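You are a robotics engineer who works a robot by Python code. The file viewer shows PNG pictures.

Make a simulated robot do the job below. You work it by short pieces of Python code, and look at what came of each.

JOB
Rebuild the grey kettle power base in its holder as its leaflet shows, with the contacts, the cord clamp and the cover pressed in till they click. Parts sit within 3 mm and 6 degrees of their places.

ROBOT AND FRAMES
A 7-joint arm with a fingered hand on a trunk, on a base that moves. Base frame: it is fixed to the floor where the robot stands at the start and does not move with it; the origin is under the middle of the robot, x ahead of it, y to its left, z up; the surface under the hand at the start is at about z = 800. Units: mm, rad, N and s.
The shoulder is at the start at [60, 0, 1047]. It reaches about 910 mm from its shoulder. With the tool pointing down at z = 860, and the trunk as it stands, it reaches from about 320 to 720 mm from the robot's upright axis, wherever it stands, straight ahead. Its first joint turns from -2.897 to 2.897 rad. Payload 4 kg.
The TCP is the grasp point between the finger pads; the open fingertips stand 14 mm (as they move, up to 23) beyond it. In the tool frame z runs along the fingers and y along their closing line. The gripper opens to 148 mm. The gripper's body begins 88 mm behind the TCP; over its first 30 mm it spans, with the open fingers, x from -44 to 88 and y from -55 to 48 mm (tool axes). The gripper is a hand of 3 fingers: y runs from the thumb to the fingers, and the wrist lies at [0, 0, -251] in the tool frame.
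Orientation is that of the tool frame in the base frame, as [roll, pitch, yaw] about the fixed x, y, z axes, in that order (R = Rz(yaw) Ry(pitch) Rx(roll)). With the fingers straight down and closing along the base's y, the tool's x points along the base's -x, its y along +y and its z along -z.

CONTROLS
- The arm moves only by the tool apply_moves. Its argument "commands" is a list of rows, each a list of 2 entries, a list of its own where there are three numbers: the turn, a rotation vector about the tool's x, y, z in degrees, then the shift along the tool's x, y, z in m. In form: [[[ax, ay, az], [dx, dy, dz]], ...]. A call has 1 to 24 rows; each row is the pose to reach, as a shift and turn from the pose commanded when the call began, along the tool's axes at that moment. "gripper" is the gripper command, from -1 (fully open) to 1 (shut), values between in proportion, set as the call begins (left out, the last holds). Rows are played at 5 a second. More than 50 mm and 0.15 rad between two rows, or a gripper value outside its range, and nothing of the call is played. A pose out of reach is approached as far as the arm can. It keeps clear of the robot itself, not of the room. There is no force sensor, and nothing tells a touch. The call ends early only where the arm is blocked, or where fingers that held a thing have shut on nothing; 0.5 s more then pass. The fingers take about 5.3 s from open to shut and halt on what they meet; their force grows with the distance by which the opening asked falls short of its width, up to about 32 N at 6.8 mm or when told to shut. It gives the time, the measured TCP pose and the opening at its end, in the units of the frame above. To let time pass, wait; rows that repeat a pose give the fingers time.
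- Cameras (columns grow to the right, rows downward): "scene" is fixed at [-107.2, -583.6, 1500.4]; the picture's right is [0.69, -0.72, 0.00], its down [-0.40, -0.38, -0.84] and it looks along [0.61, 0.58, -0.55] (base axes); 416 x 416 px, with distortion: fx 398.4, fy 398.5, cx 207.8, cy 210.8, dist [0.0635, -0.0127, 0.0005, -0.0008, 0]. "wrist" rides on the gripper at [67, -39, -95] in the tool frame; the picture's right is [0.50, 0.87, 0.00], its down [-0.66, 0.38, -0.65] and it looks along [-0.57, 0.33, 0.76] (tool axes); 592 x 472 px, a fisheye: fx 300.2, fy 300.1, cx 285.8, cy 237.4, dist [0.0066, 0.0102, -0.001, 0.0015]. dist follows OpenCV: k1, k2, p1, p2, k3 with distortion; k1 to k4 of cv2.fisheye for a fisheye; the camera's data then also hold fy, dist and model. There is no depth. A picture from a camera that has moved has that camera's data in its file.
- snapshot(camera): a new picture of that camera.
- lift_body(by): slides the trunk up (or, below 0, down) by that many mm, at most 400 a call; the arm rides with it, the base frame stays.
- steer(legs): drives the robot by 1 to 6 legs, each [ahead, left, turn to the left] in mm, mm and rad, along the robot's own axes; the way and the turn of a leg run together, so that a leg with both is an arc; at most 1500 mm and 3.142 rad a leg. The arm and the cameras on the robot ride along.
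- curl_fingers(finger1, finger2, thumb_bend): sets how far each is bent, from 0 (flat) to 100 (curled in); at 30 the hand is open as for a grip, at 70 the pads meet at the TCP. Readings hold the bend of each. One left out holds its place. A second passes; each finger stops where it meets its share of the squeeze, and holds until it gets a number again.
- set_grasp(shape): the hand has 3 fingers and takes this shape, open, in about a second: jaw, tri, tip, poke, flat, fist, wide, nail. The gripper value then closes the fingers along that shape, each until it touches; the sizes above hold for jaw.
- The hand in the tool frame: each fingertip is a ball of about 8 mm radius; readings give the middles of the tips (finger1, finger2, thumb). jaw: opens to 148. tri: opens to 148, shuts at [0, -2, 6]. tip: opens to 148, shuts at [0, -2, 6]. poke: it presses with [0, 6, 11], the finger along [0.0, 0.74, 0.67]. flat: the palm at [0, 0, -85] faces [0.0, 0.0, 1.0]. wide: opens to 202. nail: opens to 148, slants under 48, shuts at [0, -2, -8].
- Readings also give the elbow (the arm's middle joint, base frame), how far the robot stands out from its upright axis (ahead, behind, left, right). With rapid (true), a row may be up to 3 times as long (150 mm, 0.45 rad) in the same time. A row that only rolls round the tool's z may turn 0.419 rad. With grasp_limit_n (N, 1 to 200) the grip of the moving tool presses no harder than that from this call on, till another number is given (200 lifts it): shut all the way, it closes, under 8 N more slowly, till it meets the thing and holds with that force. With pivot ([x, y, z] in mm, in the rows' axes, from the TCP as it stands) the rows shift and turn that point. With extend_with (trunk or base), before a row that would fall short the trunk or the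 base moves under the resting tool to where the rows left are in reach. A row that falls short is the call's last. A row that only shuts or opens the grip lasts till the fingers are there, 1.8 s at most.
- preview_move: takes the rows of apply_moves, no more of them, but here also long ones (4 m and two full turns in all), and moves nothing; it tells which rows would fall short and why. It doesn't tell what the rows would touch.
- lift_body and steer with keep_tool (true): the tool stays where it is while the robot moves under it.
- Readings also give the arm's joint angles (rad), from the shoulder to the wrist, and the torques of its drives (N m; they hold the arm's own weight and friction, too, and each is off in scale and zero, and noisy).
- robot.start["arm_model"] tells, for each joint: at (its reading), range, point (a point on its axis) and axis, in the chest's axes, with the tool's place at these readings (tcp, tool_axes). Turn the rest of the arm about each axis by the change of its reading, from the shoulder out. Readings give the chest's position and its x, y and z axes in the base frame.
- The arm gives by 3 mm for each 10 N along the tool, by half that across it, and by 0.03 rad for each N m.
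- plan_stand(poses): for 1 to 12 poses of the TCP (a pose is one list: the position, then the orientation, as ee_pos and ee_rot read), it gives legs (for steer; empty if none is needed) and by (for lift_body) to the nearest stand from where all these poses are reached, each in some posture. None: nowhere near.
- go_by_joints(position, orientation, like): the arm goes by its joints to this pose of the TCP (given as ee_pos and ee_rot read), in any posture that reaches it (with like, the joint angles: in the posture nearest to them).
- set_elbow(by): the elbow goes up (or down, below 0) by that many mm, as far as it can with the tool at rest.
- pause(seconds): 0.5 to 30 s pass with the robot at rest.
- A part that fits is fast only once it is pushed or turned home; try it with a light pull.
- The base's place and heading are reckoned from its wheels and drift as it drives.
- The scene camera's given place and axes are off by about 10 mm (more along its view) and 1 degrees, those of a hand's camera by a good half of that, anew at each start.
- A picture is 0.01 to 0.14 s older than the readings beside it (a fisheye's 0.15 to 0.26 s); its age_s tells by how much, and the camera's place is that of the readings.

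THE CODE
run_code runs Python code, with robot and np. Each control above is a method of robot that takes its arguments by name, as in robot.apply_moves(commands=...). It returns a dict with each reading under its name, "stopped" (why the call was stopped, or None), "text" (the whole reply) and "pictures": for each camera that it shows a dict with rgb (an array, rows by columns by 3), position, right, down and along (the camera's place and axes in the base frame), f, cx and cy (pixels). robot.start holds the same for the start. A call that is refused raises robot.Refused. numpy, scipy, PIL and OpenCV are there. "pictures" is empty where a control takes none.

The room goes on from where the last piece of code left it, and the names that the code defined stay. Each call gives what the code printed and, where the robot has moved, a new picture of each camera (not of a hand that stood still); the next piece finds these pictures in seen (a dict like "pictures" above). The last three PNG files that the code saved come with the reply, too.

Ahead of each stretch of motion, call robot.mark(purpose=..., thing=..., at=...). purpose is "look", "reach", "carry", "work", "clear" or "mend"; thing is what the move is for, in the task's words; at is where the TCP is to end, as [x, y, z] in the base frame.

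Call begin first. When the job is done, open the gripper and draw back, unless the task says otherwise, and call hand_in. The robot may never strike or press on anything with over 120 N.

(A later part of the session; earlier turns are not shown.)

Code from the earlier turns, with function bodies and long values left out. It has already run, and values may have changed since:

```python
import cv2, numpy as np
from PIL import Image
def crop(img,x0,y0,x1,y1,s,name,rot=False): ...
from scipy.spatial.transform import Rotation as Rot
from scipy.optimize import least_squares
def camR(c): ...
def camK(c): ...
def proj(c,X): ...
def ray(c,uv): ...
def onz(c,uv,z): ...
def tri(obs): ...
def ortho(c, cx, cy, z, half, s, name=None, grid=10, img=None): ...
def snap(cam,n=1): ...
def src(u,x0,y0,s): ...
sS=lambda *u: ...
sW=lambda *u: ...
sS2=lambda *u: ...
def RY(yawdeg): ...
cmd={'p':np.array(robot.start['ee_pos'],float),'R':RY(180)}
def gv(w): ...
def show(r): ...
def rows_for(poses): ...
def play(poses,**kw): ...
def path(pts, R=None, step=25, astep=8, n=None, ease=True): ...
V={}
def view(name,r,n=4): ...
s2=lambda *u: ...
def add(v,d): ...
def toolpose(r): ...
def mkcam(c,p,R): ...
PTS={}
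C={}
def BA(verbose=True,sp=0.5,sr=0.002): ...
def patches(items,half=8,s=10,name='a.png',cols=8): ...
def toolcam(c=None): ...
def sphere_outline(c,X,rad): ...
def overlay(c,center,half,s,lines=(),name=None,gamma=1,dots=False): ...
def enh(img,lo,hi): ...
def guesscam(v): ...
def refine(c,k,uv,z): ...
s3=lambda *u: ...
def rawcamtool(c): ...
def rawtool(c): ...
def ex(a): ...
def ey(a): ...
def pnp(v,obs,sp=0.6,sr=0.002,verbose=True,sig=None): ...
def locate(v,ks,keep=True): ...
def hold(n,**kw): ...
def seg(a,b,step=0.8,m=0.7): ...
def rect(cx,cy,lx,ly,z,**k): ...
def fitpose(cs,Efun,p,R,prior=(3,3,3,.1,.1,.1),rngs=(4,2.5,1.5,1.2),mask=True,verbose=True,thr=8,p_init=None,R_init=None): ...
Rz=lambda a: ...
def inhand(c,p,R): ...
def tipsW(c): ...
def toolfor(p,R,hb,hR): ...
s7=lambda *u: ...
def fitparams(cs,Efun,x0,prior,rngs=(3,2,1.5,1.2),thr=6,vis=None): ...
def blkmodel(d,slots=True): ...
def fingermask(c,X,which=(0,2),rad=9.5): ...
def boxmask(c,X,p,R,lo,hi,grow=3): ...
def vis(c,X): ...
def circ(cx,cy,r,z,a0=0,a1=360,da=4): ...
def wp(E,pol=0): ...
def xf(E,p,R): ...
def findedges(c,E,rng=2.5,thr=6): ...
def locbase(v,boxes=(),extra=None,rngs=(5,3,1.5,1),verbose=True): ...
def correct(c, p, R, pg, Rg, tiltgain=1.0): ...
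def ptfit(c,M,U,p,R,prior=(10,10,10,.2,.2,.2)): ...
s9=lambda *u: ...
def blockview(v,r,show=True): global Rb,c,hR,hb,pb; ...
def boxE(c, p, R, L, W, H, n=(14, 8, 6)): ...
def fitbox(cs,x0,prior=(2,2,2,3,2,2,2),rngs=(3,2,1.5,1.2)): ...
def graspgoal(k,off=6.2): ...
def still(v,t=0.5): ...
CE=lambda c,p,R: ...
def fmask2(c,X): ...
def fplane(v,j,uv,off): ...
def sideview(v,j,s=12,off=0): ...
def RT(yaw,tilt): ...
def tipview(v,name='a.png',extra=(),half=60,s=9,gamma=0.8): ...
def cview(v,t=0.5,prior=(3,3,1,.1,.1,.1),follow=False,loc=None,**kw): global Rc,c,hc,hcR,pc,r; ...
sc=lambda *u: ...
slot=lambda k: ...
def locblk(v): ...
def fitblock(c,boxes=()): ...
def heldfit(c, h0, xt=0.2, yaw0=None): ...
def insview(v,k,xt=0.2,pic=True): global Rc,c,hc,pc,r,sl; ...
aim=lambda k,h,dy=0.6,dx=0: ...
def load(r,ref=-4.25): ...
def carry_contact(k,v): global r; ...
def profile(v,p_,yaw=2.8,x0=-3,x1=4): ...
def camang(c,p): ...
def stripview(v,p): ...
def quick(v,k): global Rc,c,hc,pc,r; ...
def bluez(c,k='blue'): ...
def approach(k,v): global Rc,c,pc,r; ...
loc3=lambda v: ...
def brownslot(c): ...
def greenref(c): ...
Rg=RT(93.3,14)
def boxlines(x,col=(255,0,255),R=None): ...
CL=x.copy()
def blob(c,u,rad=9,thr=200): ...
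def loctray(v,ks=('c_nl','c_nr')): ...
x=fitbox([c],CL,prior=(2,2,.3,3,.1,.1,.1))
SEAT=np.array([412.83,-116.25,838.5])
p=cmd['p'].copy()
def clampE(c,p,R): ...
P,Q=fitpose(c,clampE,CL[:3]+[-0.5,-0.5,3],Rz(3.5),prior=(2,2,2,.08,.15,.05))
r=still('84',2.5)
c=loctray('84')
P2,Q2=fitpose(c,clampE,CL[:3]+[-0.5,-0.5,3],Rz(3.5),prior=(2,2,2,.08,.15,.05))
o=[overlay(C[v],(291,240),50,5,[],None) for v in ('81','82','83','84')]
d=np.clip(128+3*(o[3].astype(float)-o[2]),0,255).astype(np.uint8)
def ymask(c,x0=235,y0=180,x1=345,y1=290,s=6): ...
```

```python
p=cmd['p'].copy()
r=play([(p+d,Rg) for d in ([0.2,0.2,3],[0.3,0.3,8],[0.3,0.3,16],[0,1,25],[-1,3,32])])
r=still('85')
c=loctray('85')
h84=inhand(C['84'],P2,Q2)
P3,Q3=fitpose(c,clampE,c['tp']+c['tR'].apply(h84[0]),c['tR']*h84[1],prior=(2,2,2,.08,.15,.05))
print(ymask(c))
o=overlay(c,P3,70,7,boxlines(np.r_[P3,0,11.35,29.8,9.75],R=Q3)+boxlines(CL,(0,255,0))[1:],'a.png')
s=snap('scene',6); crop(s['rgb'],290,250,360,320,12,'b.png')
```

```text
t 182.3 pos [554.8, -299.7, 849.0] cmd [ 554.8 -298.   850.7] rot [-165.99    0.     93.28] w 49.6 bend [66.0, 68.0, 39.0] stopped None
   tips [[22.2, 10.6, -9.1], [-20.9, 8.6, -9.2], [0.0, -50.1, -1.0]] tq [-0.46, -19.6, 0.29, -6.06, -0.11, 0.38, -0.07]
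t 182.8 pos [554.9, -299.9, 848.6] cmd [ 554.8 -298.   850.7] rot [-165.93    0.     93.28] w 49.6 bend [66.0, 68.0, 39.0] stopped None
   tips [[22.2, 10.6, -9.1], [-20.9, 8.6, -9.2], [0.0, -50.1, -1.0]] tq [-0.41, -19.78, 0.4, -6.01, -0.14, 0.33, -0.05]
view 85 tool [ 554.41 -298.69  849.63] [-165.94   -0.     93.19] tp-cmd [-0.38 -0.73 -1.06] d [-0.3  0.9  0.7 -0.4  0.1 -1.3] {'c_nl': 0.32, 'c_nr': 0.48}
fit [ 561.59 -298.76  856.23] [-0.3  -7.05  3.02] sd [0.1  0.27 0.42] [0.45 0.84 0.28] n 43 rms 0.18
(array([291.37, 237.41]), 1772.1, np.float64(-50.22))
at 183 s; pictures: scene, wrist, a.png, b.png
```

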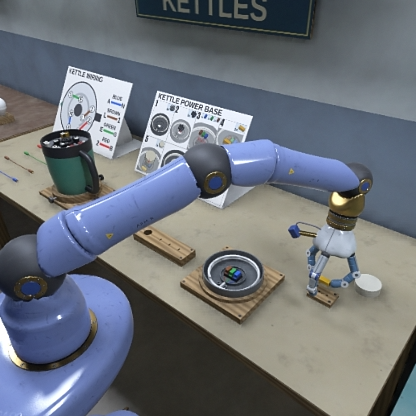

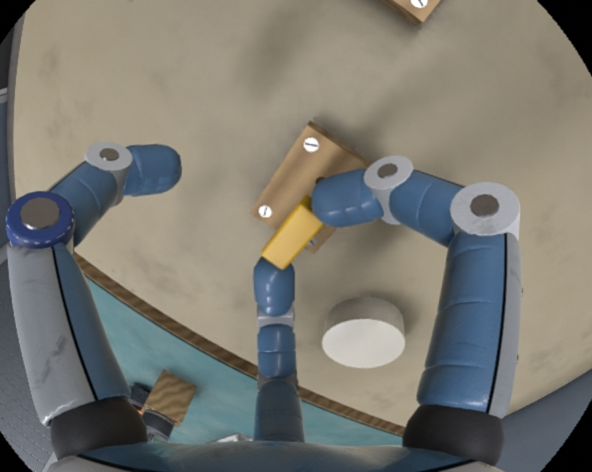

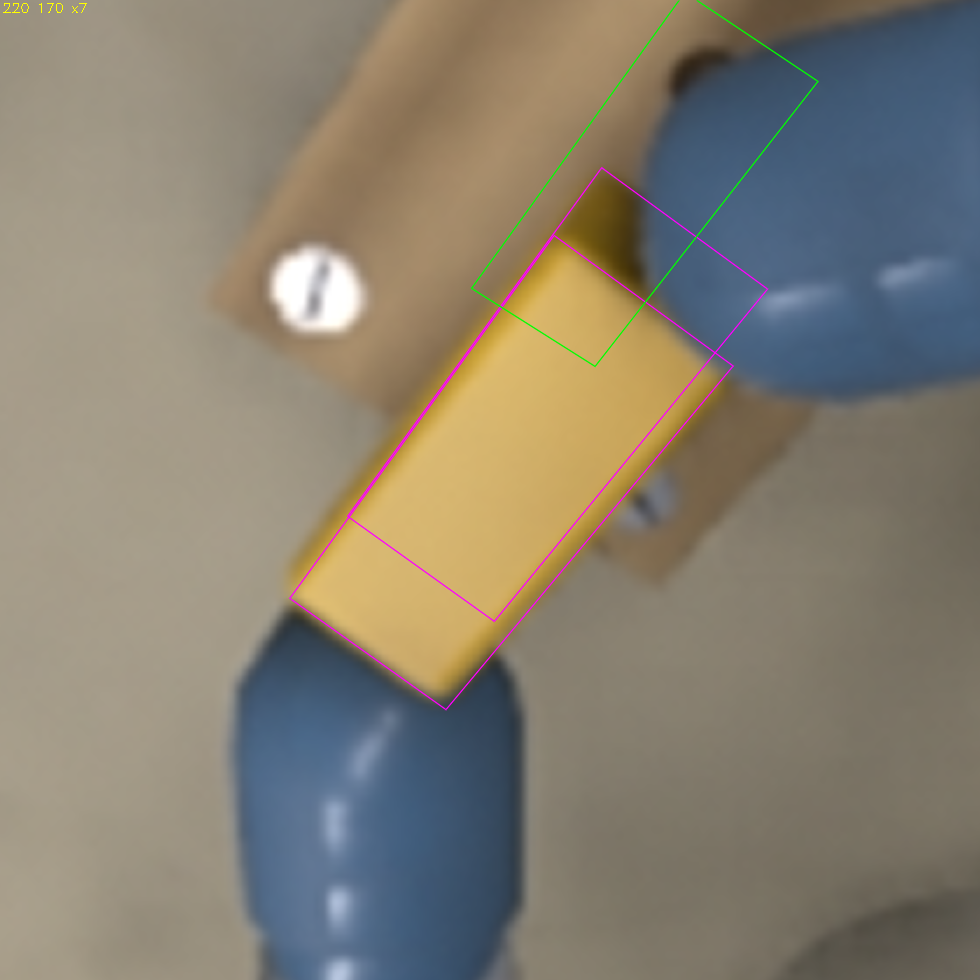

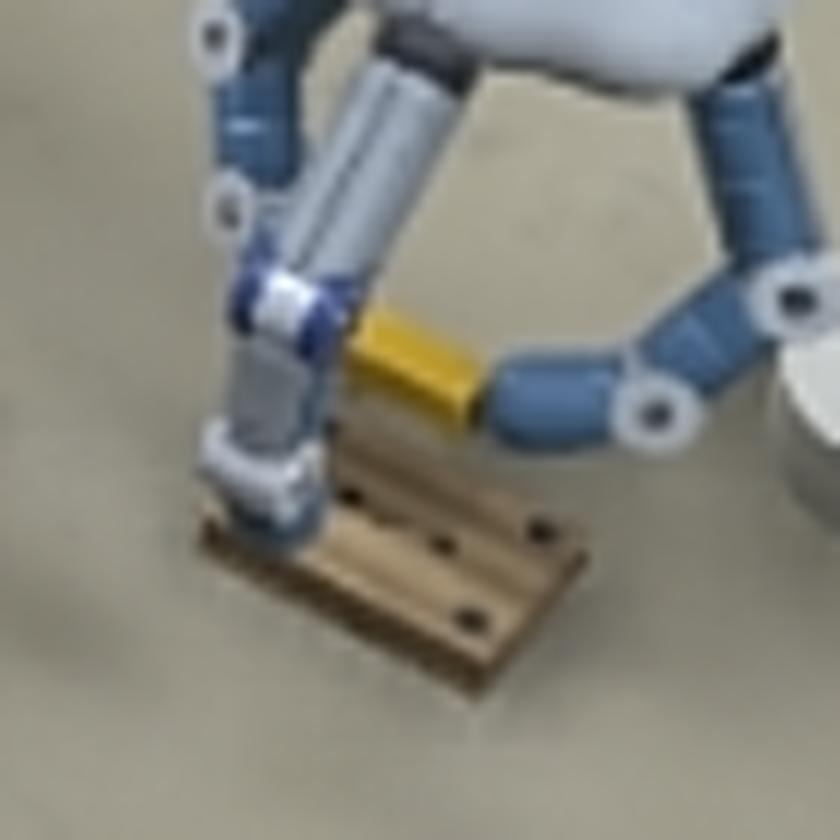

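```python
P0,Q0=fitpose(C['80'],clampE,CL[:3],Rz(3.0),prior=(2,2,2,.08,.15,.05))
for v in ('81','82'): fitpose(C[v],clampE,CL[:3]+[-1,-.5,0],Rz(3.0),prior=(2,2,2,.08,.15,.05))
best=[]
for v in C:
    c=C[v]
    if 'tp' not in c or 'r' not in c: continue
    X=np.array([[412.39,-106.79,828.6],[413.27,-125.71,828.6]])
    if fingermask(c,X,(0,1,2),13).all(): best.append((np.linalg.norm(c['position']-X.mean(0)).round(),v))
print(sorted(best))
vs=[v for _,v in sorted(best)]
o=[enh(ortho(C[v],412.8,-112,828.6,32,8),10,200) for v in (vs[0],vs[len(vs)//3],'7','11')]
Image.fromarray(np.vstack([np.hstack(o[:2]),np.hstack(o[2:])])).save('a.png')
o=[overlay(C[v],proj(C[v],PP+[-4,13,-4]),20,12,[],None,gamma=0.8) for v,PP in (('80',P0),('82',CL[:3]+[-1.2,-.7,0]),('84',P2),('85',P3))]
Image.fromarray(np.vstack([np.hstack(o[:2]),np.hstack(o[2:])])).save('b.png')
```

```text
fit [ 565.09 -301.01  820.17] [0.36 0.66 3.33] sd [0.08 0.17 0.36] [0.44 0.5  0.23] n 62 rms 0.23
fit [ 563.47 -300.94  821.48] [ 0.28 -0.86  3.08] sd [0.09 0.25 0.39] [0.39 0.88 0.25] n 44 rms 0.19
fit [ 563.07 -300.99  821.67] [ 0.18 -4.01  3.34] sd [0.11 0.31 0.46] [0.46 0.91 0.26] n 43 rms 0.18
[(np.float64(175.0), '7'), (np.float64(320.0), '1'), (np.float64(386.0), '6'), (np.float64(388.0), '3'), (np.float64(395.0), '2'), (np.float64(420.0), '0')]
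at 183 s; pictures: a.png, b.png
```

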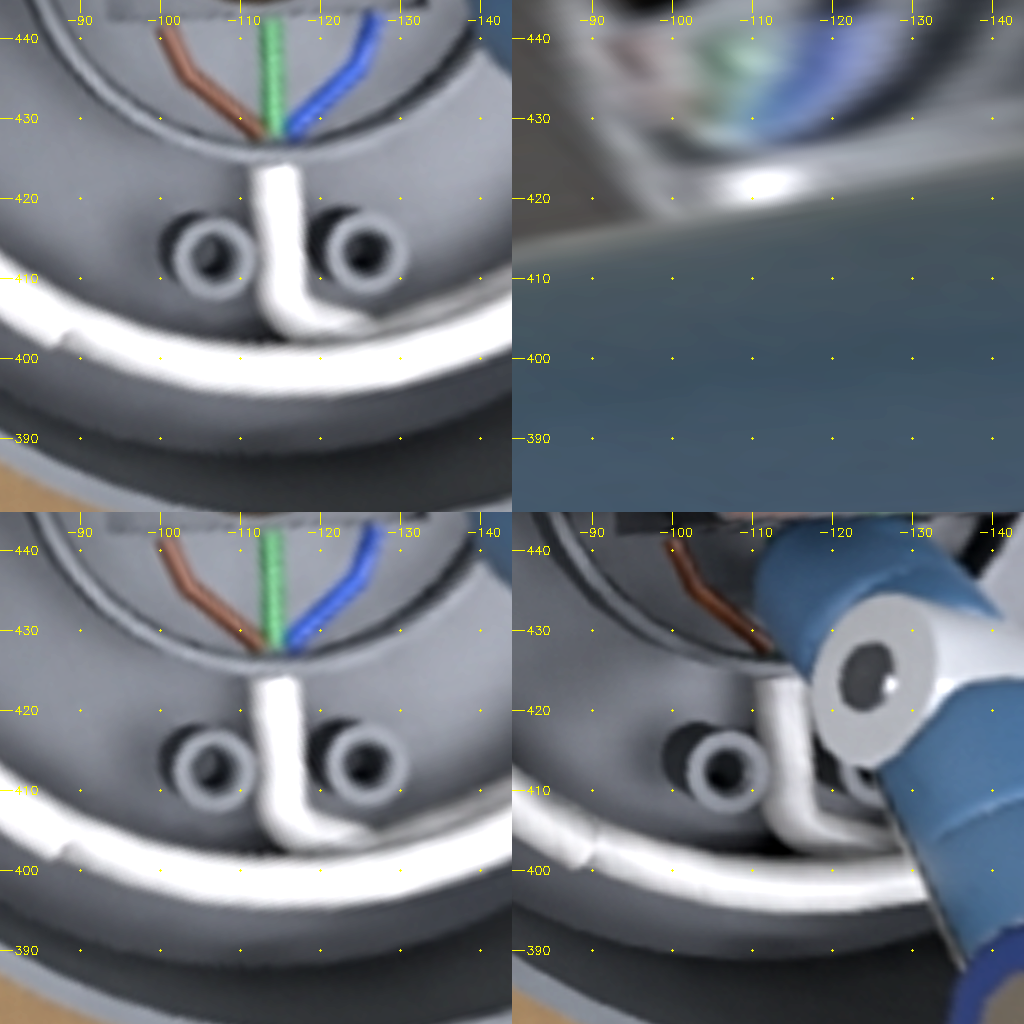

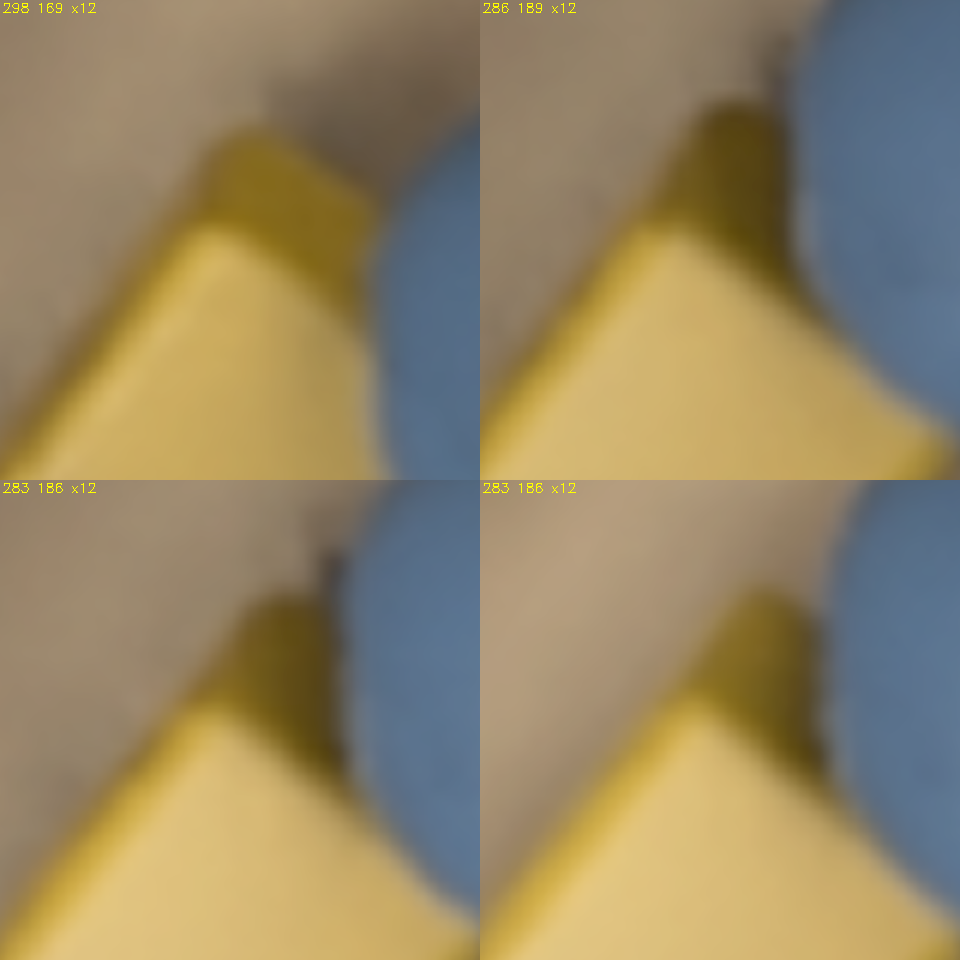

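```python
def lum(c):
    d=dict(c); Y=c['rgb'].astype(np.float32)@np.array([.299,.587,.114],np.float32); d['rgb']=np.repeat(Y[...,None],3,2); return d
o=[]
for v,PP in (('80',P0),('81',CL[:3]+[-1.2,-.7,0]),('84',P2),('85',P3)):
    d=lum(C[v]); d['rgb']=enh(d['rgb'],50,215)
    o.append(overlay(d,proj(d,PP+[0,2,-3]),50,5,[],None))
Image.fromarray(np.vstack([np.hstack(o[:2]),np.hstack(o[2:])])).save('a.png')
for v,PP,QQ in (('80',P0,Q0),('84',P2,Q2),('85',P3,Q3)):
    d=lum(C[v]); xs=np.arange(-10,-3,0.4)
    X=np.array([[QQ.apply([x,y,0])+PP for x in xs] for y in np.arange(2,13,1.)])
    u=proj(d,X).astype(np.float32); pr=cv2.remap(d['rgb'][...,0],u[...,0],u[...,1],cv2.INTER_CUBIC).mean(0)
    print(v,QQ.inv().apply(d['position']-PP).round(1),pr.round(0))
print(xs.round(1))
```

```text
80 [-22.8  66.9 113.3] [115. 114. 112. 110. 109. 108. 105. 100.  93.  92. 104. 126. 148. 162.
 166. 162. 160. 159.]
84 [-10.1  65.2  94. ] [121. 121. 119. 117. 115. 113. 110. 108. 108. 108. 119. 140. 160. 177.
 185. 185. 184. 183.]
85 [-6.6 65.2 94.9] [141. 139. 136. 133. 130. 126. 123. 119. 116. 119. 129. 143. 159. 174.
 185. 186. 185. 184.]
[-10.   -9.6  -9.2  -8.8  -8.4  -8.   -7.6  -7.2  -6.8  -6.4  -6.   -5.6
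  -5.2  -4.8  -4.4  -4.   -3.6  -3.2]
at 183 s; pictures: a.png
```

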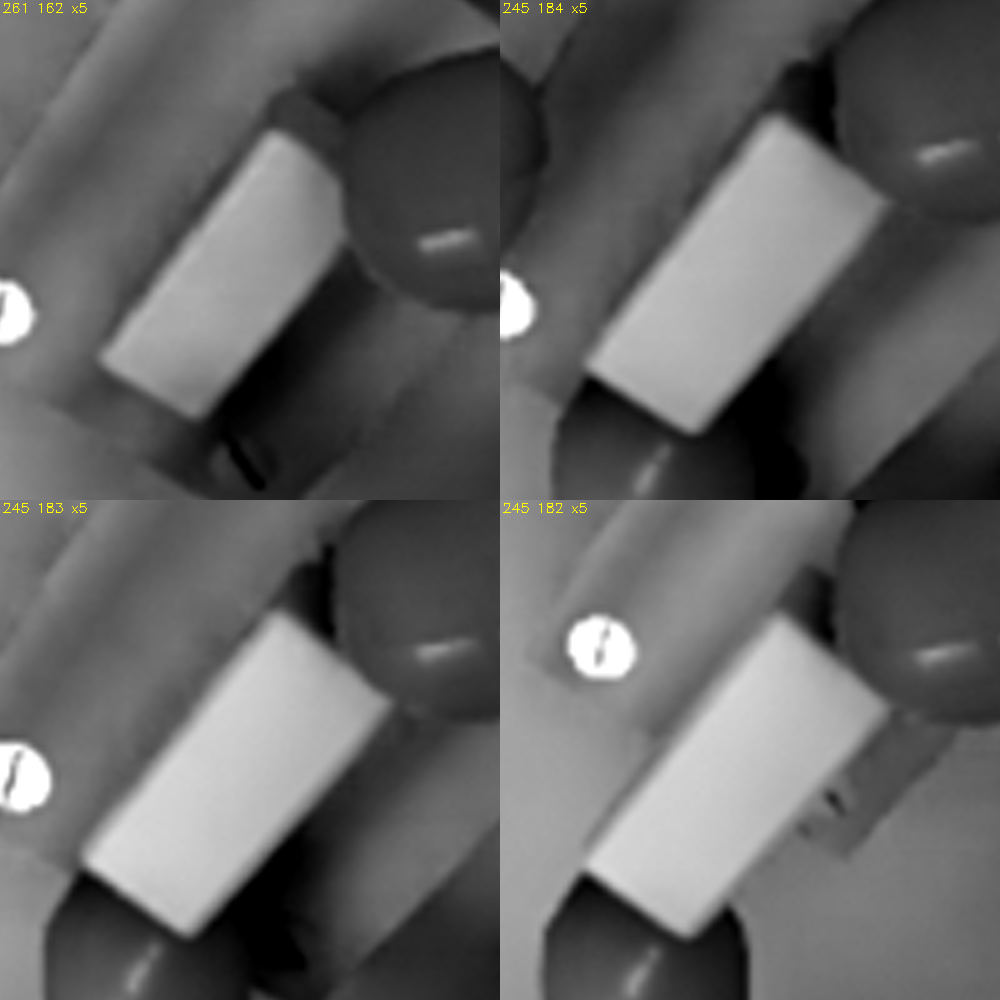

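```python
def topE(L=10.9,W=30.0):
    return np.vstack([seg([-L/2,-W/2,0],[L/2,-W/2,0],0.4,1.3),seg([-L/2,W/2,0],[L/2,W/2,0],0.4,1.3),seg([-L/2,-W/2,0],[-L/2,W/2,0],1,1.5),seg([L/2,-W/2,0],[L/2,W/2,0],1,1.5)])
def bluefree(c,W):
    u=proj(c,W[:,:3]); ok=np.ones(len(u),bool)
    return ok
def halfedges(c,W,ctr,rng=3):
    # edge where the brightness has fallen a set share from the top's value
    Y=lum(c)['rgb'][...,0]; u=proj(c,W[:,:3]); t=proj(c,W[:,:3]+0.1*W[:,3:6])-u; t/=np.linalg.norm(t,axis=1,keepdims=True); n=np.c_[-t[:,1],t[:,0]]
    n*=np.sign(((u-proj(c,ctr))*n).sum(1))[:,None]
    s=np.arange(-rng,rng+.01,0.1); q=(u[:,None]+s[None,:,None]*n[:,None]).astype(np.float32)
    pr=cv2.remap(Y,q[...,0],q[...,1],cv2.INTER_CUBIC); g=-(pr[:,10:]-pr[:,:-10]); ss=s[5:-5]
    i=g.argmax(1); m=g.max(1); w=np.clip(g-0.5*m[:,None],0,None)*(abs(ss[None]-ss[i][:,None])<1.5); off=(w*ss).sum(1)/(w.sum(1)+1e-9)
    return u+off[:,None]*n,n,(m>12)&(pr[:,:8].mean(1)>125)
def fittop(c,p,R,L=10.9,W=30.0,prior=(2,2,2,.08,.15,.05,.01,.01),sel=None):
    x=np.zeros(8); pose=lambda x:(p+x[:3],Rot.from_rotvec(x[3:6])*R); E0=topE(L,W)
    def mk(x):
        E=E0.copy(); E[:,0]*=1+x[6]/L; E[:,1]*=1+x[7]/W; return xf(E,*pose(x))
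    for rng in (5,3,2.5):
        Wd=mk(x); q,n,ok=halfedges(c,Wd,pose(x)[0],rng)
        if sel is not None: ok&=sel(E0)
        def f(x):
            e=((proj(c,mk(x)[ok,:3])-q[ok])*n[ok]).sum(1)/0.2
            return np.r_[e/(1+(e/rng)**2)**.4,x/np.array(prior)]
        o=least_squares(f,x); x=o.x
    sd=np.sqrt(np.diag(np.linalg.inv(o.jac.T@o.jac))); P,Q=pose(x)
    print('top',P.round(2),Q.as_euler('xyz',degrees=True).round(2),'LW',(L+x[6]).round(2),(W+x[7]).round(2),'sd',sd[:3].round(2),np.degrees(sd[3:6]).round(2),ok.sum(),'rms',(0.2*np.sqrt(np.mean(o.fun[:-8]**2))).round(2))
    return P,Q
fittop(C['80'],np.r_[CL[:2],821.0],Rz(3),prior=(2,2,.01,.001,.15,.05,1,1),sel=lambda E:~((E[:,0]>0)&(E[:,1]>6)))
fittop(C['81'],np.r_[563.7,-301,821.1],Rz(3),prior=(2,2,.01,.001,.15,.05,1,1))
fittop(C['82'],np.r_[563.7,-301,821.2],Rz(3),prior=(2,2,.01,.001,.15,.05,1,1))
for v,PP in (('81',np.r_[563.7,-301,821.1]),('82',np.r_[563.7,-301,821.1]),('84',P2),('85',P3)): fittop(C[v],PP,Rz(3),prior=(2,2,2,.08,.15,.05,1,.01))
```

```text
top [ 564.95 -300.47  821.  ] [0.09 1.81 2.8 ] LW 11.41 29.6 sd [0.02 0.02 0.01] [0.06 0.78 0.12] 75 rms 0.15
top [ 563.57 -301.37  821.1 ] [-0.15 -2.97  2.73] LW 11.3 29.4 sd [0.01 0.02 0.01] [0.06 0.67 0.1 ] 97 rms 0.25
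top [ 563.24 -301.4   821.2 ] [-0.36 -6.86  2.95] LW 11.29 29.55 sd [0.01 0.02 0.01] [0.06 0.65 0.09] 98 rms 0.23
top [ 563.91 -302.35  819.72] [ 0.26 -3.1   2.78] LW 11.46 30.0 sd [0.28 0.79 1.18] [1.01 0.68 0.2 ] 97 rms 0.25
top [ 563.82 -303.03  818.82] [-1.23 -6.59  2.86] LW 11.58 30.0 sd [0.28 0.76 1.15] [1.03 0.66 0.18] 98 rms 0.23
top [ 563.73 -302.92  823.59] [-0.18 -7.15  1.49] LW 11.6 30.0 sd [0.28 0.81 1.22] [1.08 0.68 0.2 ] 98 rms 0.26
top [ 561.2  -298.39  857.09] [ 1.93 -6.63  1.3 ] LW 10.28 30.0 sd [0.31 0.89 1.34] [1.12 0.69 0.2 ] 98 rms 0.3
at 183 s; pictures: none, as the robot has not moved
```

```python
c=C['84']
P2,Q2=fittop(c,P2,Rz(1.5),L=11.3,W=29.5,prior=(2,2,0.5,.02,.15,.05,.01,.01))
P3,Q3=fittop(C['85'],C['85']['tp']+C['85']['tR'].apply(inhand(c,P2,Q2)[0]),Q2,L=11.3,W=29.5,prior=(2,2,0.2,.01,.15,.05,1,.01))
hc=inhand(c,P2,Q2); print(hc[0],inhand(C['85'],P3,Q3)[0])
ps,Rs=toolfor(SEAT,Rz(2.7),*hc); print(ps,Rs.as_euler('xyz',degrees=True))
def onplane(c,uv,a,off):
    v=c['tR'].inv().apply(ray(c,np.array([uv],float))[0]); o=c['tR'].inv().apply(c['position']-c['tp'])
    rd=np.array([np.cos(np.radians(a)),np.sin(np.radians(a)),0]); n=np.cross(rd,[0,0,1.]); n*=np.sign(o@n)
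    t=(off-o@n)/(v@n); X=o+t*v; return X@rd,X[2]
for off in (8,10):
    print(off,'f1 distal joint',onplane(c,(388.5,171),30,off),'edge',onplane(c,(365,178),30,off),onplane(c,(412,168),30,off),'mid',onplane(c,(485,205),30,off+1))
rr,zz=onplane(c,(388.5,171),30,9)
B0v=np.array([456.7,-114.3])
for tilt in (14,17,21):
    Rt=RT(94.4,tilt); pt=SEAT-Rt.apply(hc[0])
    for a,j in ((30,0),(150,1)):
        J=pt+Rt.apply([rr*np.cos(np.radians(a)),rr*np.sin(np.radians(a)),zz]); T=pt+Rt.apply(c['r']['fingertips'][j])
        print(tilt,a,'ball',T.round(1),np.linalg.norm(T[:2]-B0v).round(1),'joint',J.round(1),np.linalg.norm(J[:2]-B0v).round(1))
```

```text
top [ 563.25 -301.47  825.7 ] [ 0.29 -7.44  1.6 ] LW 11.3 29.5 sd [0.05 0.14 0.22] [0.21 0.65 0.1 ] 98 rms 0.26
top [ 561.24 -298.37  857.05] [ 0.62 -6.16  0.92] LW 10.29 29.5 sd [0.05 0.13 0.19] [0.19 0.68 0.13] 98 rms 0.29
[-0.17792581  5.12064523 -8.92963573] [-0.06423896  4.83187802 -8.85265692]
[ 404.80135185 -116.67777808  832.06969097] [-1.58488864e+02  1.01134759e-01  9.42370736e+01]
8 f1 distal joint (np.float64(45.596160480885075), np.float64(-12.479788518611656)) edge (np.float64(37.660615276812955), np.float64(-10.570913188820555)) (np.float64(52.594965551399035), np.float64(-16.24897919047305)) mid (np.float64(62.90364531209097), np.float64(-43.734731054489416))
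10 f1 distal joint (np.float64(45.36370539556529), np.float64(-15.463873886470807)) edge (np.float64(37.71870484823475), np.float64(-13.624888339069443)) (np.float64(52.106262739612994), np.float64(-19.095062923688687)) mid (np.float64(62.02135849281244), np.float64(-45.60878450702367))
14 30 ball [416.5 -93.5 837.3] 45.3 joint [428.1 -75.4 839.1] 48.3
14 150 ball [ 417.9 -136.6  837.9] 44.8 joint [ 434.1 -153.9  839.1] 45.6
17 30 ball [416.4 -93.5 837.1] 45.3 joint [428.1 -75.4 838.2] 48.3
17 150 ball [ 417.8 -136.6  837.7] 44.8 joint [ 434.1 -153.9  838.2] 45.6
21 30 ball [416.3 -93.5 836.7] 45.4 joint [428.  -75.4 836.9] 48.3
21 150 ball [ 417.8 -136.7  837.5] 44.9 joint [ 434.  -153.9  836.9] 45.7
at 183 s; pictures: none, as the robot has not moved
```

```python
Rs=RT(94.3,21)
ps=SEAT-Rs.apply(hc[0]); pa=ps+[0,0,15]
poses=path([[550,-290,895],[450,-170,905],[pa[0],pa[1],910],pa],Rs,step=22)
for p,R in poses:
    pts=[p+R.apply(t) for t in ([22,10,-9],[-21,9,-9],[0,-50,-1],[39,23,-14],[-39,23,-14],[0,10,0])]
    print(p.round(0),min(np.hypot(np.linalg.norm(q[:2]-B0v)-72.5,max(q[2]-847,0)) for q in pts).round(1))
r=play(poses)
r=still('86')
c=locbase('86')
P,Q=fittop(c,c['tp']+c['tR'].apply(hc[0]),c['tR']*hc[1],L=11.3,W=29.5,prior=(2,2,0.4,.02,.15,.05,.01,.01))
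print(ymask(c))
BL=np.array([412.39,-106.79,828.6]); BR=np.array([413.27,-125.71,828.6])
def clampview(c,P,Q,name='a.png'):
    L=[(circ(b[0],b[1],rr,b[2],0,364)[:,:3],(0,255,0)) for b in (BL,BR) for rr in (2.8,5)]
    L+=[(xf(circ(0,y,2.4,-14.8,0,364),P,Q)[:,:3],(255,0,0)) for y in (-9.5,9.5)]
    return overlay(c,P+[0,0,-8],70,7,boxlines(np.r_[P,0,11.3,29.5,9.75],R=Q)+L,name)
clampview(c,P,Q);
```

```text
[ 551. -293.  862.] 111.4
[ 542. -282.  872.] 100.7
[ 531. -268.  880.] 86.5
[ 517. -250.  886.] 71.5
[ 501. -232.  891.] 59.2
[ 484. -212.  895.] 54.5
[ 468. -191.  897.] 47.1
[ 451. -171.  897.] 49.2
[ 435. -152.  894.] 52.8
[ 421. -136.  887.] 47.8
[ 410. -123.  875.] 40.8
[ 406. -118.  860.] 31.5
[ 405. -117.  847.] 25.2
t 185.8 pos [406.2, -117.6, 845.0] cmd [ 404.9 -116.7  847. ] rot [-1.5888e+02  1.1000e-01  9.4140e+01] w 49.6 bend [66.0, 68.0, 39.0] stopped None
   tips [[22.2, 10.6, -9.1], [-20.9, 8.6, -9.2], [0.0, -50.1, -1.0]] tq [-0.18, -14.3, 0.54, -4.23, 0.01, 0.4, -0.11]
t 186.3 pos [404.8, -118.2, 845.1] cmd [ 404.9 -116.7  847. ] rot [-1.590e+02 -6.000e-02  9.414e+01] w 49.6 bend [66.0, 68.0, 39.0] stopped None
   tips [[22.2, 10.6, -9.1], [-20.9, 8.6, -9.2], [0.0, -50.1, -1.0]] tq [-0.43, -14.23, 0.37, -4.18, -0.07, 0.48, -0.06]
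view 86 tool [ 405.69 -117.03  844.19] [-1.5893e+02 -1.0000e-02  9.4150e+01] tp-cmd [ 0.83 -0.36 -2.81] d [ 0.7  0.9 -0.8 -0.3  0.4  0.2] n 117 rms 0.12
top [ 413.51 -116.38  850.93] [0.33 0.96 1.55] LW 11.3 29.5 sd [0.03 0.15 0.23] [0.21 0.61 0.1 ] 98 rms 0.29
(array([291.6 , 237.27]), 1800.4, np.float64(-49.37))
at 186 s; pictures: scene, wrist, a.png
```

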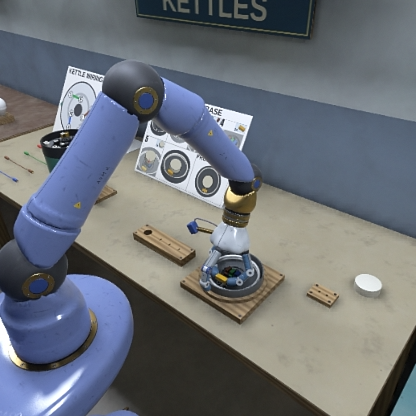

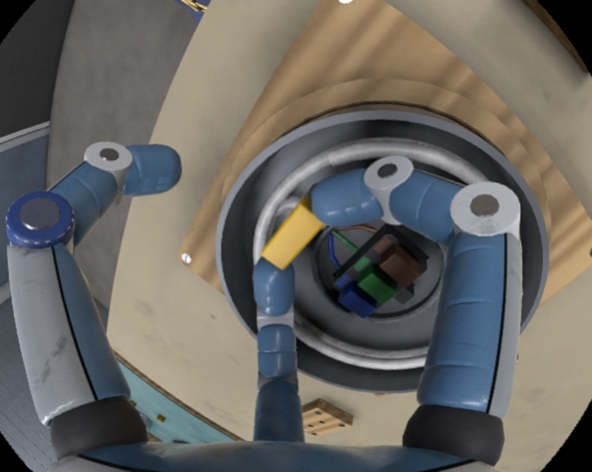

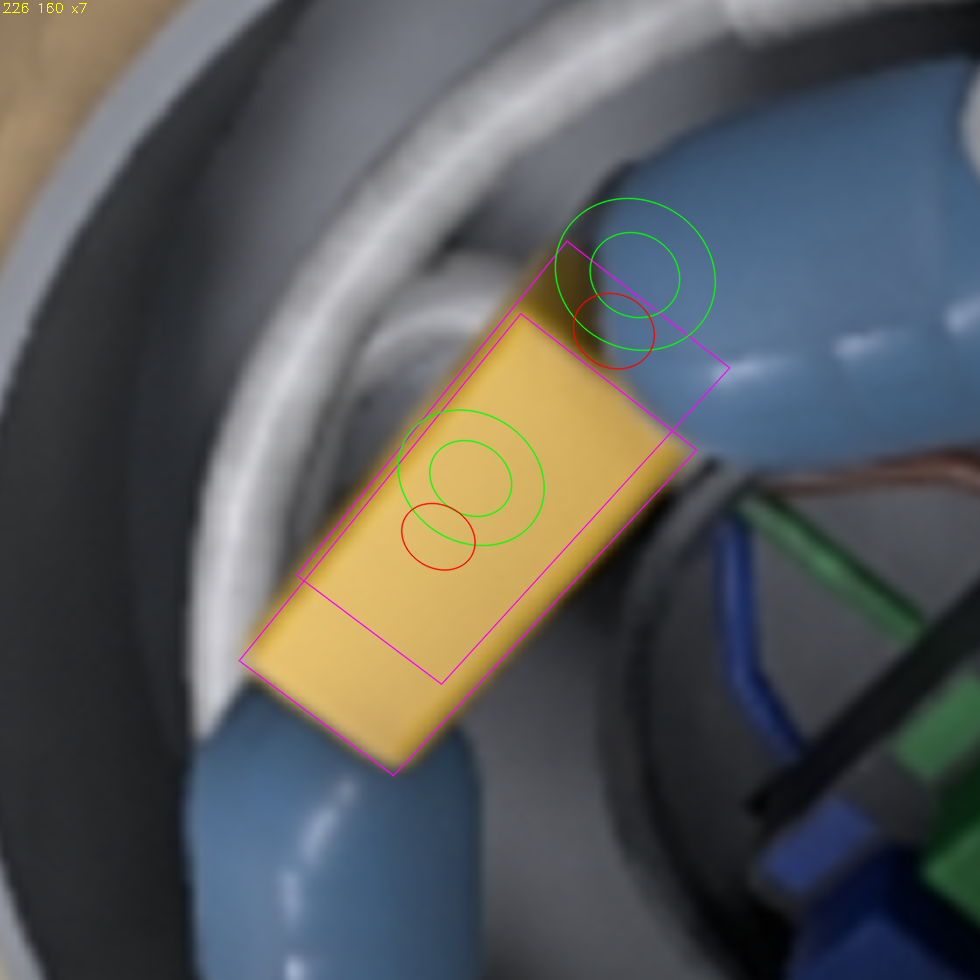

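```python
def meas(v,name='a.png'):
    global c,P,Q
    c=locbase(v)
    P,Q=fittop(c,c['tp']+c['tR'].apply(hc[0]),c['tR']*hc[1],L=11.3,W=29.5,prior=(2,2,0.4,.02,.15,.05,.01,.01))
    print('   inhand',inhand(c,P,Q)[0].round(2),ymask(c),'pin tips off',(P+Q.apply([0,0,-15])-SEAT)[:2].round(2),'load',round(load(V[v]['r']),1))
    clampview(c,P,Q,name)
p1,R1=correct(c,P,Q,[412.85,-116.25,845.5],Rz(2.7),tiltgain=0)
p0=cmd['p'].copy()
r=play([(np.r_[p1[:2],p0[2]+(p1[2]-p0[2])*s],R1) for s in (0.4,0.8,1)])
r=still('87'); meas('87')
```

```text
t 187.2 pos [405.0, -116.2, 839.3] cmd [ 404.2 -116.7  841.6] rot [-1.590e+02 -6.000e-02  9.545e+01] w 49.6 bend [66.0, 68.0, 39.0] stopped None
   tips [[22.2, 10.6, -9.1], [-20.9, 8.6, -9.2], [0.0, -50.1, -1.0]] tq [-0.44, -13.85, 0.26, -3.82, -0.08, 0.4, -0.05]
t 187.7 pos [405.0, -116.3, 839.3] cmd [ 404.2 -116.7  841.6] rot [-1.59e+02 -6.00e-02  9.54e+01] w 49.6 bend [66.0, 68.0, 39.0] stopped None
   tips [[22.2, 10.6, -9.1], [-20.9, 8.6, -9.2], [0.0, -50.1, -1.0]] tq [-0.52, -14.08, 0.49, -4.07, -0.09, 0.47, -0.06]
view 87 tool [ 405.01 -116.51  839.16] [-1.5892e+02 -1.0000e-02  9.5400e+01] tp-cmd [ 0.79  0.18 -2.41] d [-0.1 -0.1 -0.4 -0.2  1.5 -0.1] n 110 rms 0.13
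top [ 412.93 -115.86  845.64] [0.06 1.17 3.01] LW 11.3 29.5 sd [0.04 0.16 0.24] [0.22 0.64 0.11] 98 rms 0.3
   inhand [-0.1   5.09 -8.9 ] (array([291.61, 237.31]), 1795.9, np.float64(-49.44)) pin tips off [-0.21  0.39] load 0.6
at 188 s; pictures: scene, wrist, a.png
```

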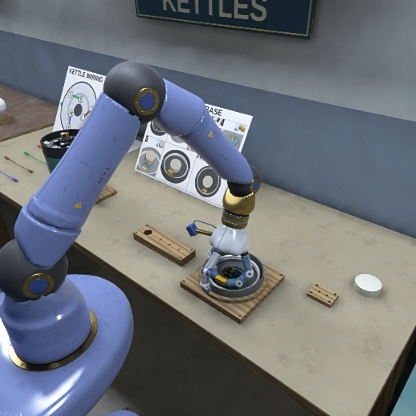

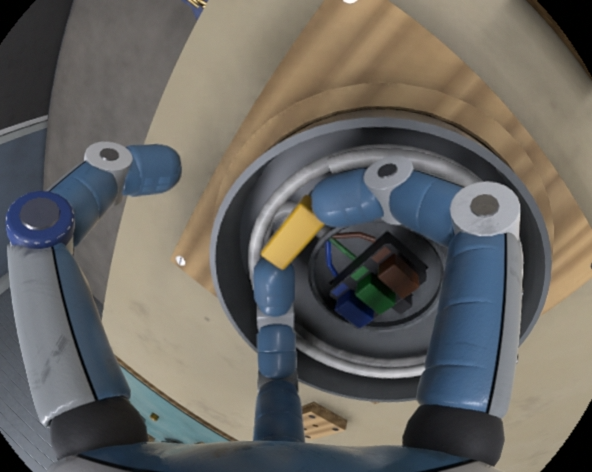

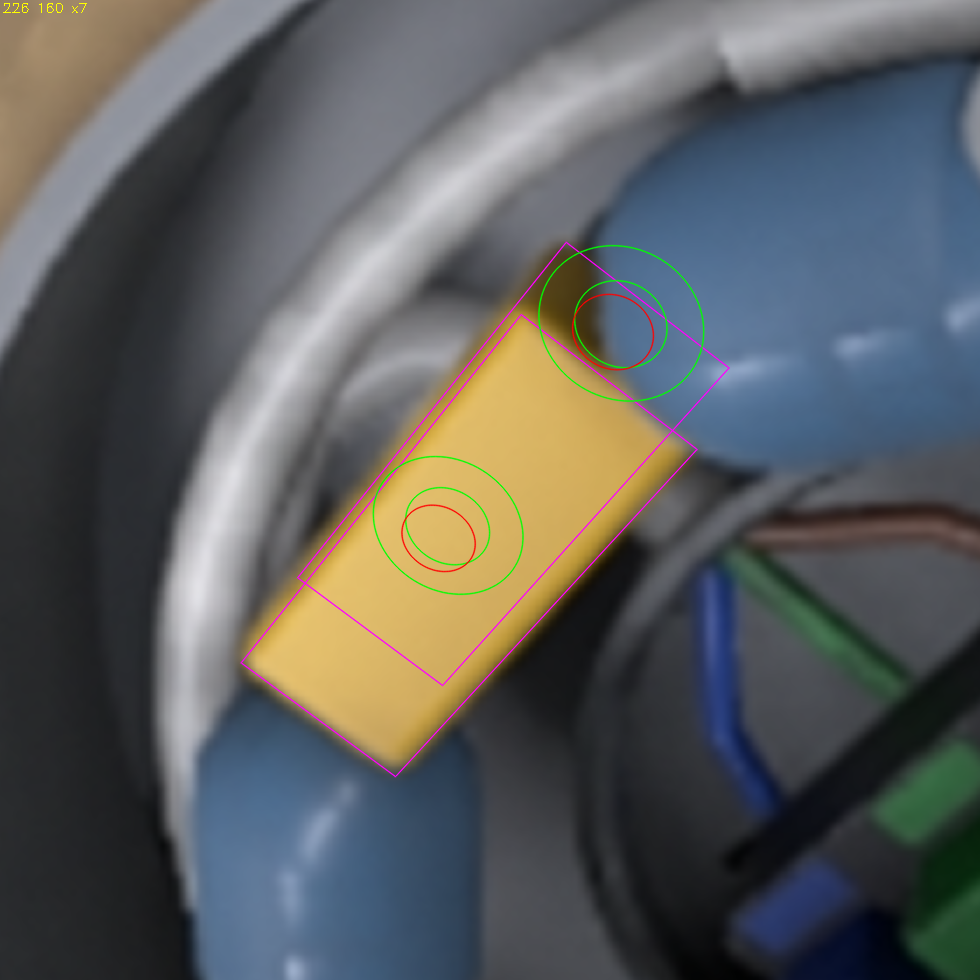

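```python
p0=cmd['p'].copy()
r=play([(p0+d,R1) for d in ([0,-0.3,-1.2],[0,-0.3,-2.4],[0,-0.3,-3.5])])
r=still('88'); meas('88')
```

```text
t 188.7 pos [404.9, -118.8, 835.9] cmd [ 404.2 -117.   838.1] rot [-1.5905e+02  6.0000e-02  9.5450e+01] w 49.5 bend [67.0, 68.0, 39.0] stopped None
   tips [[22.2, 10.6, -9.1], [-20.9, 8.6, -9.2], [0.0, -50.1, -1.0]] tq [-0.35, -13.63, 0.61, -3.39, 0.02, 0.52, -0.07]
t 189.2 pos [404.9, -118.8, 835.9] cmd [ 404.2 -117.   838.1] rot [-1.5905e+02  6.0000e-02  9.5450e+01] w 50.6 bend [67.0, 68.0, 39.0] stopped None
   tips [[22.2, 10.6, -9.1], [-20.9, 8.6, -9.2], [0.4, -52.0, -0.7]] tq [-0.67, -13.48, 0.53, -3.49, 0.01, 0.55, -0.09]
view 88 tool [ 405.5  -117.94  835.7 ] [-159.     -0.     95.43] tp-cmd [ 1.28 -0.95 -2.37] d [ 0.6  0.3 -0.3  0.5  1.  -0.3] n 126 rms 0.14
top [ 413.24 -117.1   842.82] [0.82 0.18 3.09] LW 11.3 29.5 sd [0.03 0.15 0.22] [0.21 0.65 0.11] 98 rms 0.29
   inhand [ 0.11  4.72 -9.44] (array([291.33, 237.63]), 1784.9, np.float64(-49.13)) pin tips off [ 0.35 -0.63] load 2.5
at 189 s; pictures: scene, wrist, a.png
```

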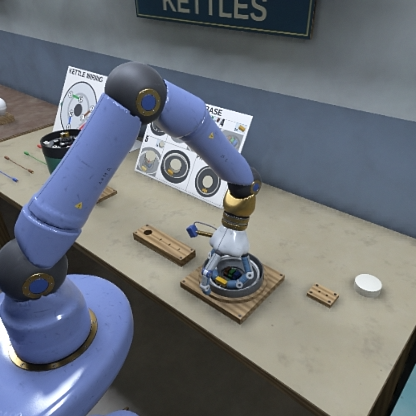

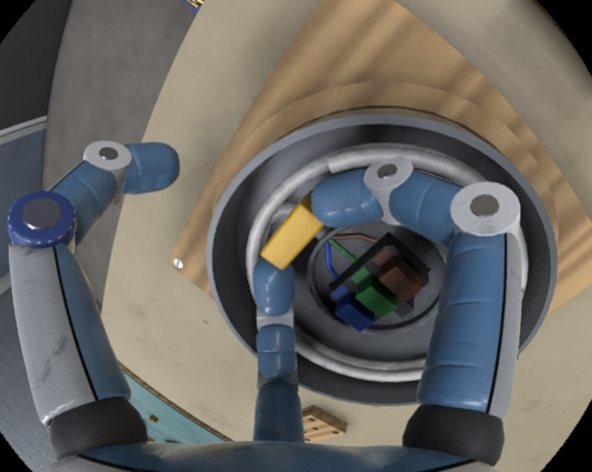

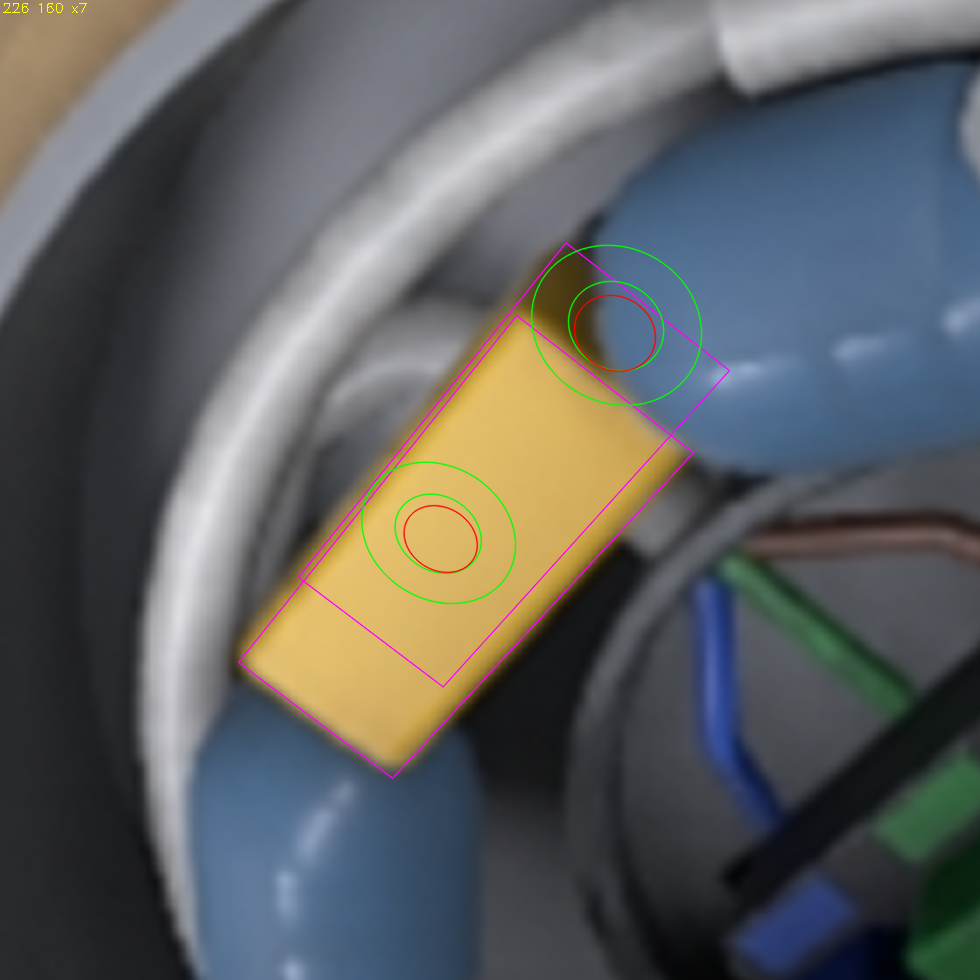

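```python
p0=cmd['p'].copy()
r=play([(p0+d,R1) for d in ([-0.2,0.3,0],[-0.35,0.6,-0.2],[-0.35,0.7,-0.5])])
r=still('89'); meas('89')
```

```text
t 189.9 pos [404.6, -118.4, 835.9] cmd [ 403.9 -116.3  837.6] rot [-159.05    0.     95.34] w 50.1 bend [67.0, 68.0, 39.0] stopped None
   tips [[22.2, 10.6, -9.1], [-20.9, 8.6, -9.2], [0.4, -52.0, -0.7]] tq [-0.76, -13.51, 0.88, -3.09, 0.14, 0.61, -0.09]
t 190.4 pos [404.6, -118.4, 835.9] cmd [ 403.9 -116.3  837.6] rot [-159.05    0.     95.34] w 50.1 bend [67.0, 67.0, 39.0] stopped None
   tips [[22.2, 10.6, -9.1], [-20.9, 8.6, -9.2], [0.4, -52.0, -0.7]] tq [-0.88, -13.22, 0.8, -3.2, 0.12, 0.66, -0.1]
view 89 tool [ 405.12 -117.74  835.76] [-1.5902e+02 -2.0000e-02  9.5340e+01] tp-cmd [ 1.25 -1.44 -1.81] d [ 0.5  0.1 -0.3  0.1  0.8 -0.2] n 124 rms 0.15
top [ 412.91 -117.17  842.62] [ 0.68 -0.52  2.41] LW 11.3 29.5 sd [0.03 0.15 0.23] [0.21 0.64 0.11] 98 rms 0.29
   inhand [-0.16  4.84 -9.2 ] (array([291.2 , 237.86]), 1724.5, np.float64(-48.5)) pin tips off [ 0.21 -0.74] load 3.5
at 190 s; pictures: scene, wrist, a.png
```

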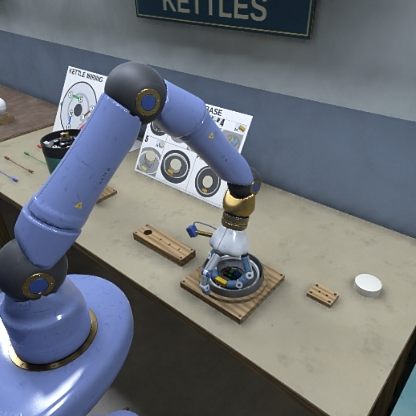

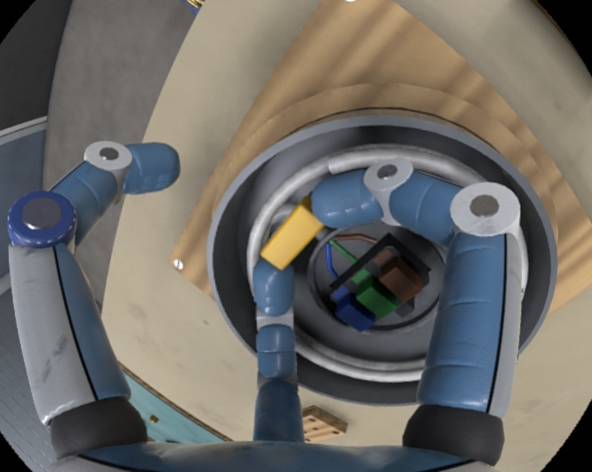

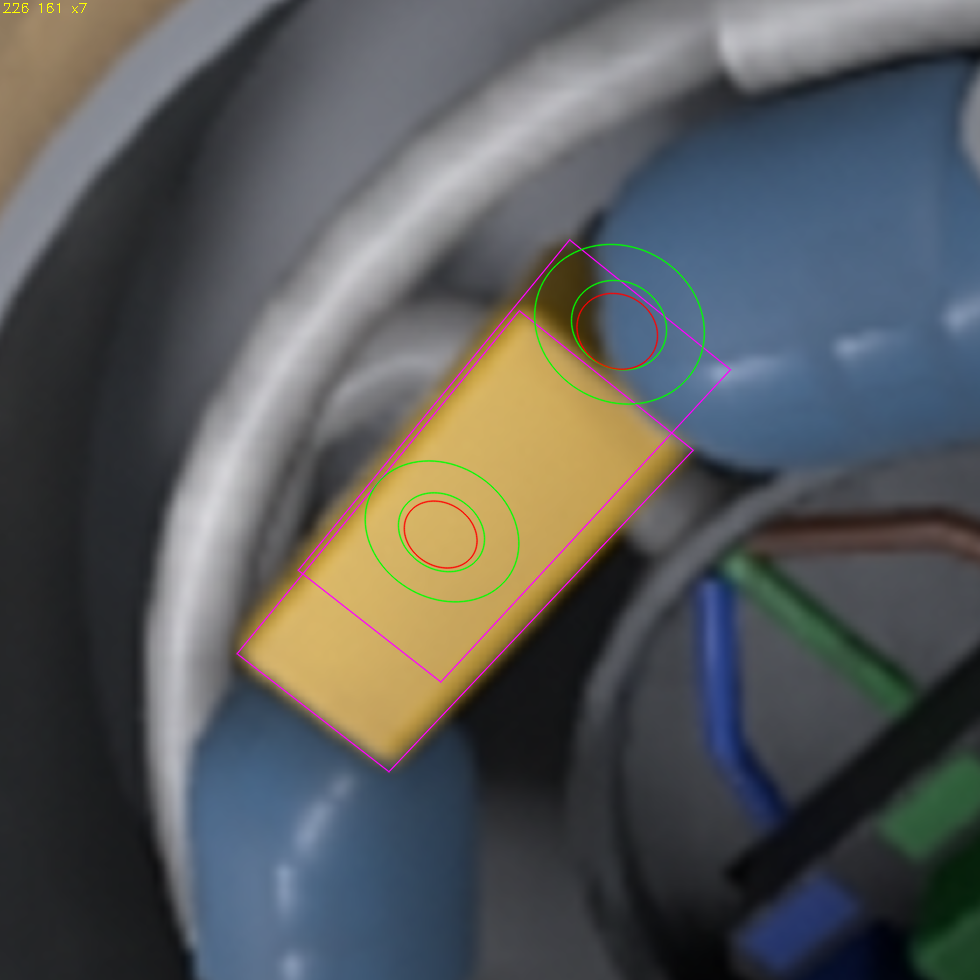

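```python
def shift(v0,v1,u,h=12):
    a=lum(V[v0])['rgb'][...,0].copy(); b=lum(V[v1])['rgb'][...,0].copy()
    x,y=int(u[0]),int(u[1]); A=a[y-h:y+h+1,x-h:x+h+1].copy(); M=np.array([[1,0,x-h],[0,1,y-h]],np.float32)
    try: _,M=cv2.findTransformECC(A,b,M,cv2.MOTION_TRANSLATION,(3,100,1e-6),None,3)
    except Exception as e: return None
    return (M[:,2]-[x-h,y-h]).round(2)
for nm,u,h in (('f1 joint',(388,172),11),('f1 mid',(485,205),18),('f2 joint',(275,318),13),('f2 mid',(278,382),13),('th joint',(107,154),10)):
    print(nm,[shift('86',v,u,h) for v in ('85','87','88','89')])
am=robot.start['arm_model']; print(am if len(str(am))<2500 else str(am)[:2500])
print({k:v for k,v in r.items() if 'chest' in k})
o=[overlay(C[v],(335,240),100,3,[],None) for v in ('86','89')]
d=np.clip(128+2*(o[1].astype(float)-o[0]),0,255).astype(np.uint8); Image.fromarray(np.hstack([o[1],d])).save('a.png')
```

```text
f1 joint [array([0.14, 0.12]), array([ 0.11, -0.16]), array([-0.15,  0.19]), array([-0.14,  0.79])]
f1 mid [array([-0.02, -0.07]), array([-0.02,  0.02]), array([-0.02,  0.07]), array([-0.18,  0.43])]
f2 joint [array([ 0.39, -0.14]), array([-0.11,  0.01]), array([-0.47,  0.07]), array([-0.67,  0.12])]
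f2 mid [array([-0.09, -0.6 ]), array([ 0.01, -0.05]), array([-0.43,  0.05]), array([-0.42, -0.01])]
th joint [array([-0.05,  0.13]), array([-0.07, -0.01]), array([-0.82, -1.12]), array([-0.24, -0.75])]
{'at': [0.20124, -0.01309, -0.07051, 1.65544, -0.0007, 1.49906, -1.84272], 'range': [[-2.86234, 2.86234], [-1.46608, 2.05949], [-2.56563, 2.56563], [0.03491, 2.56563], [-2.86234, 2.86234], [-2.00713, 2.00713], [-3.00197, 3.00197]], 'point': [[60.0, 0.0, -161.7], [60.0, 0.0, 0.2], [58.7, 0.2, 101.2], [90.8, -9.0, 337.2], [192.8, -37.4, 366.2], [404.1, -96.3, 350.5], [404.1, -96.3, 280.5]], 'axis': [[0.0, 0.0, -1.0], [0.1999, 0.9798, 0.0], [-0.0128, 0.0026, 0.9999], [0.2685, 0.9633, 0.001], [0.9608, -0.2678, -0.0716], [0.2685, 0.9633, 0.0002], [0.0001, 0.0002, -1.0]], 'slides': [False, False, False, False, False, False, False], 'tcp': [404.1, -96.3, 99.8], 'tool_axes': [[-1.0, -0.0002, -0.0001], [-0.0002, 1.0, 0.0002], [0.0001, 0.0002, -1.0]]}
{'chest position': [-0.1, 0.0, 1046.9], 'chest axes': [[1.0, 0.0, -0.0001], [0.0, 1.0, 0.0001], [0.0001, -0.0001, 1.0]]}
at 190 s; pictures: a.png
```

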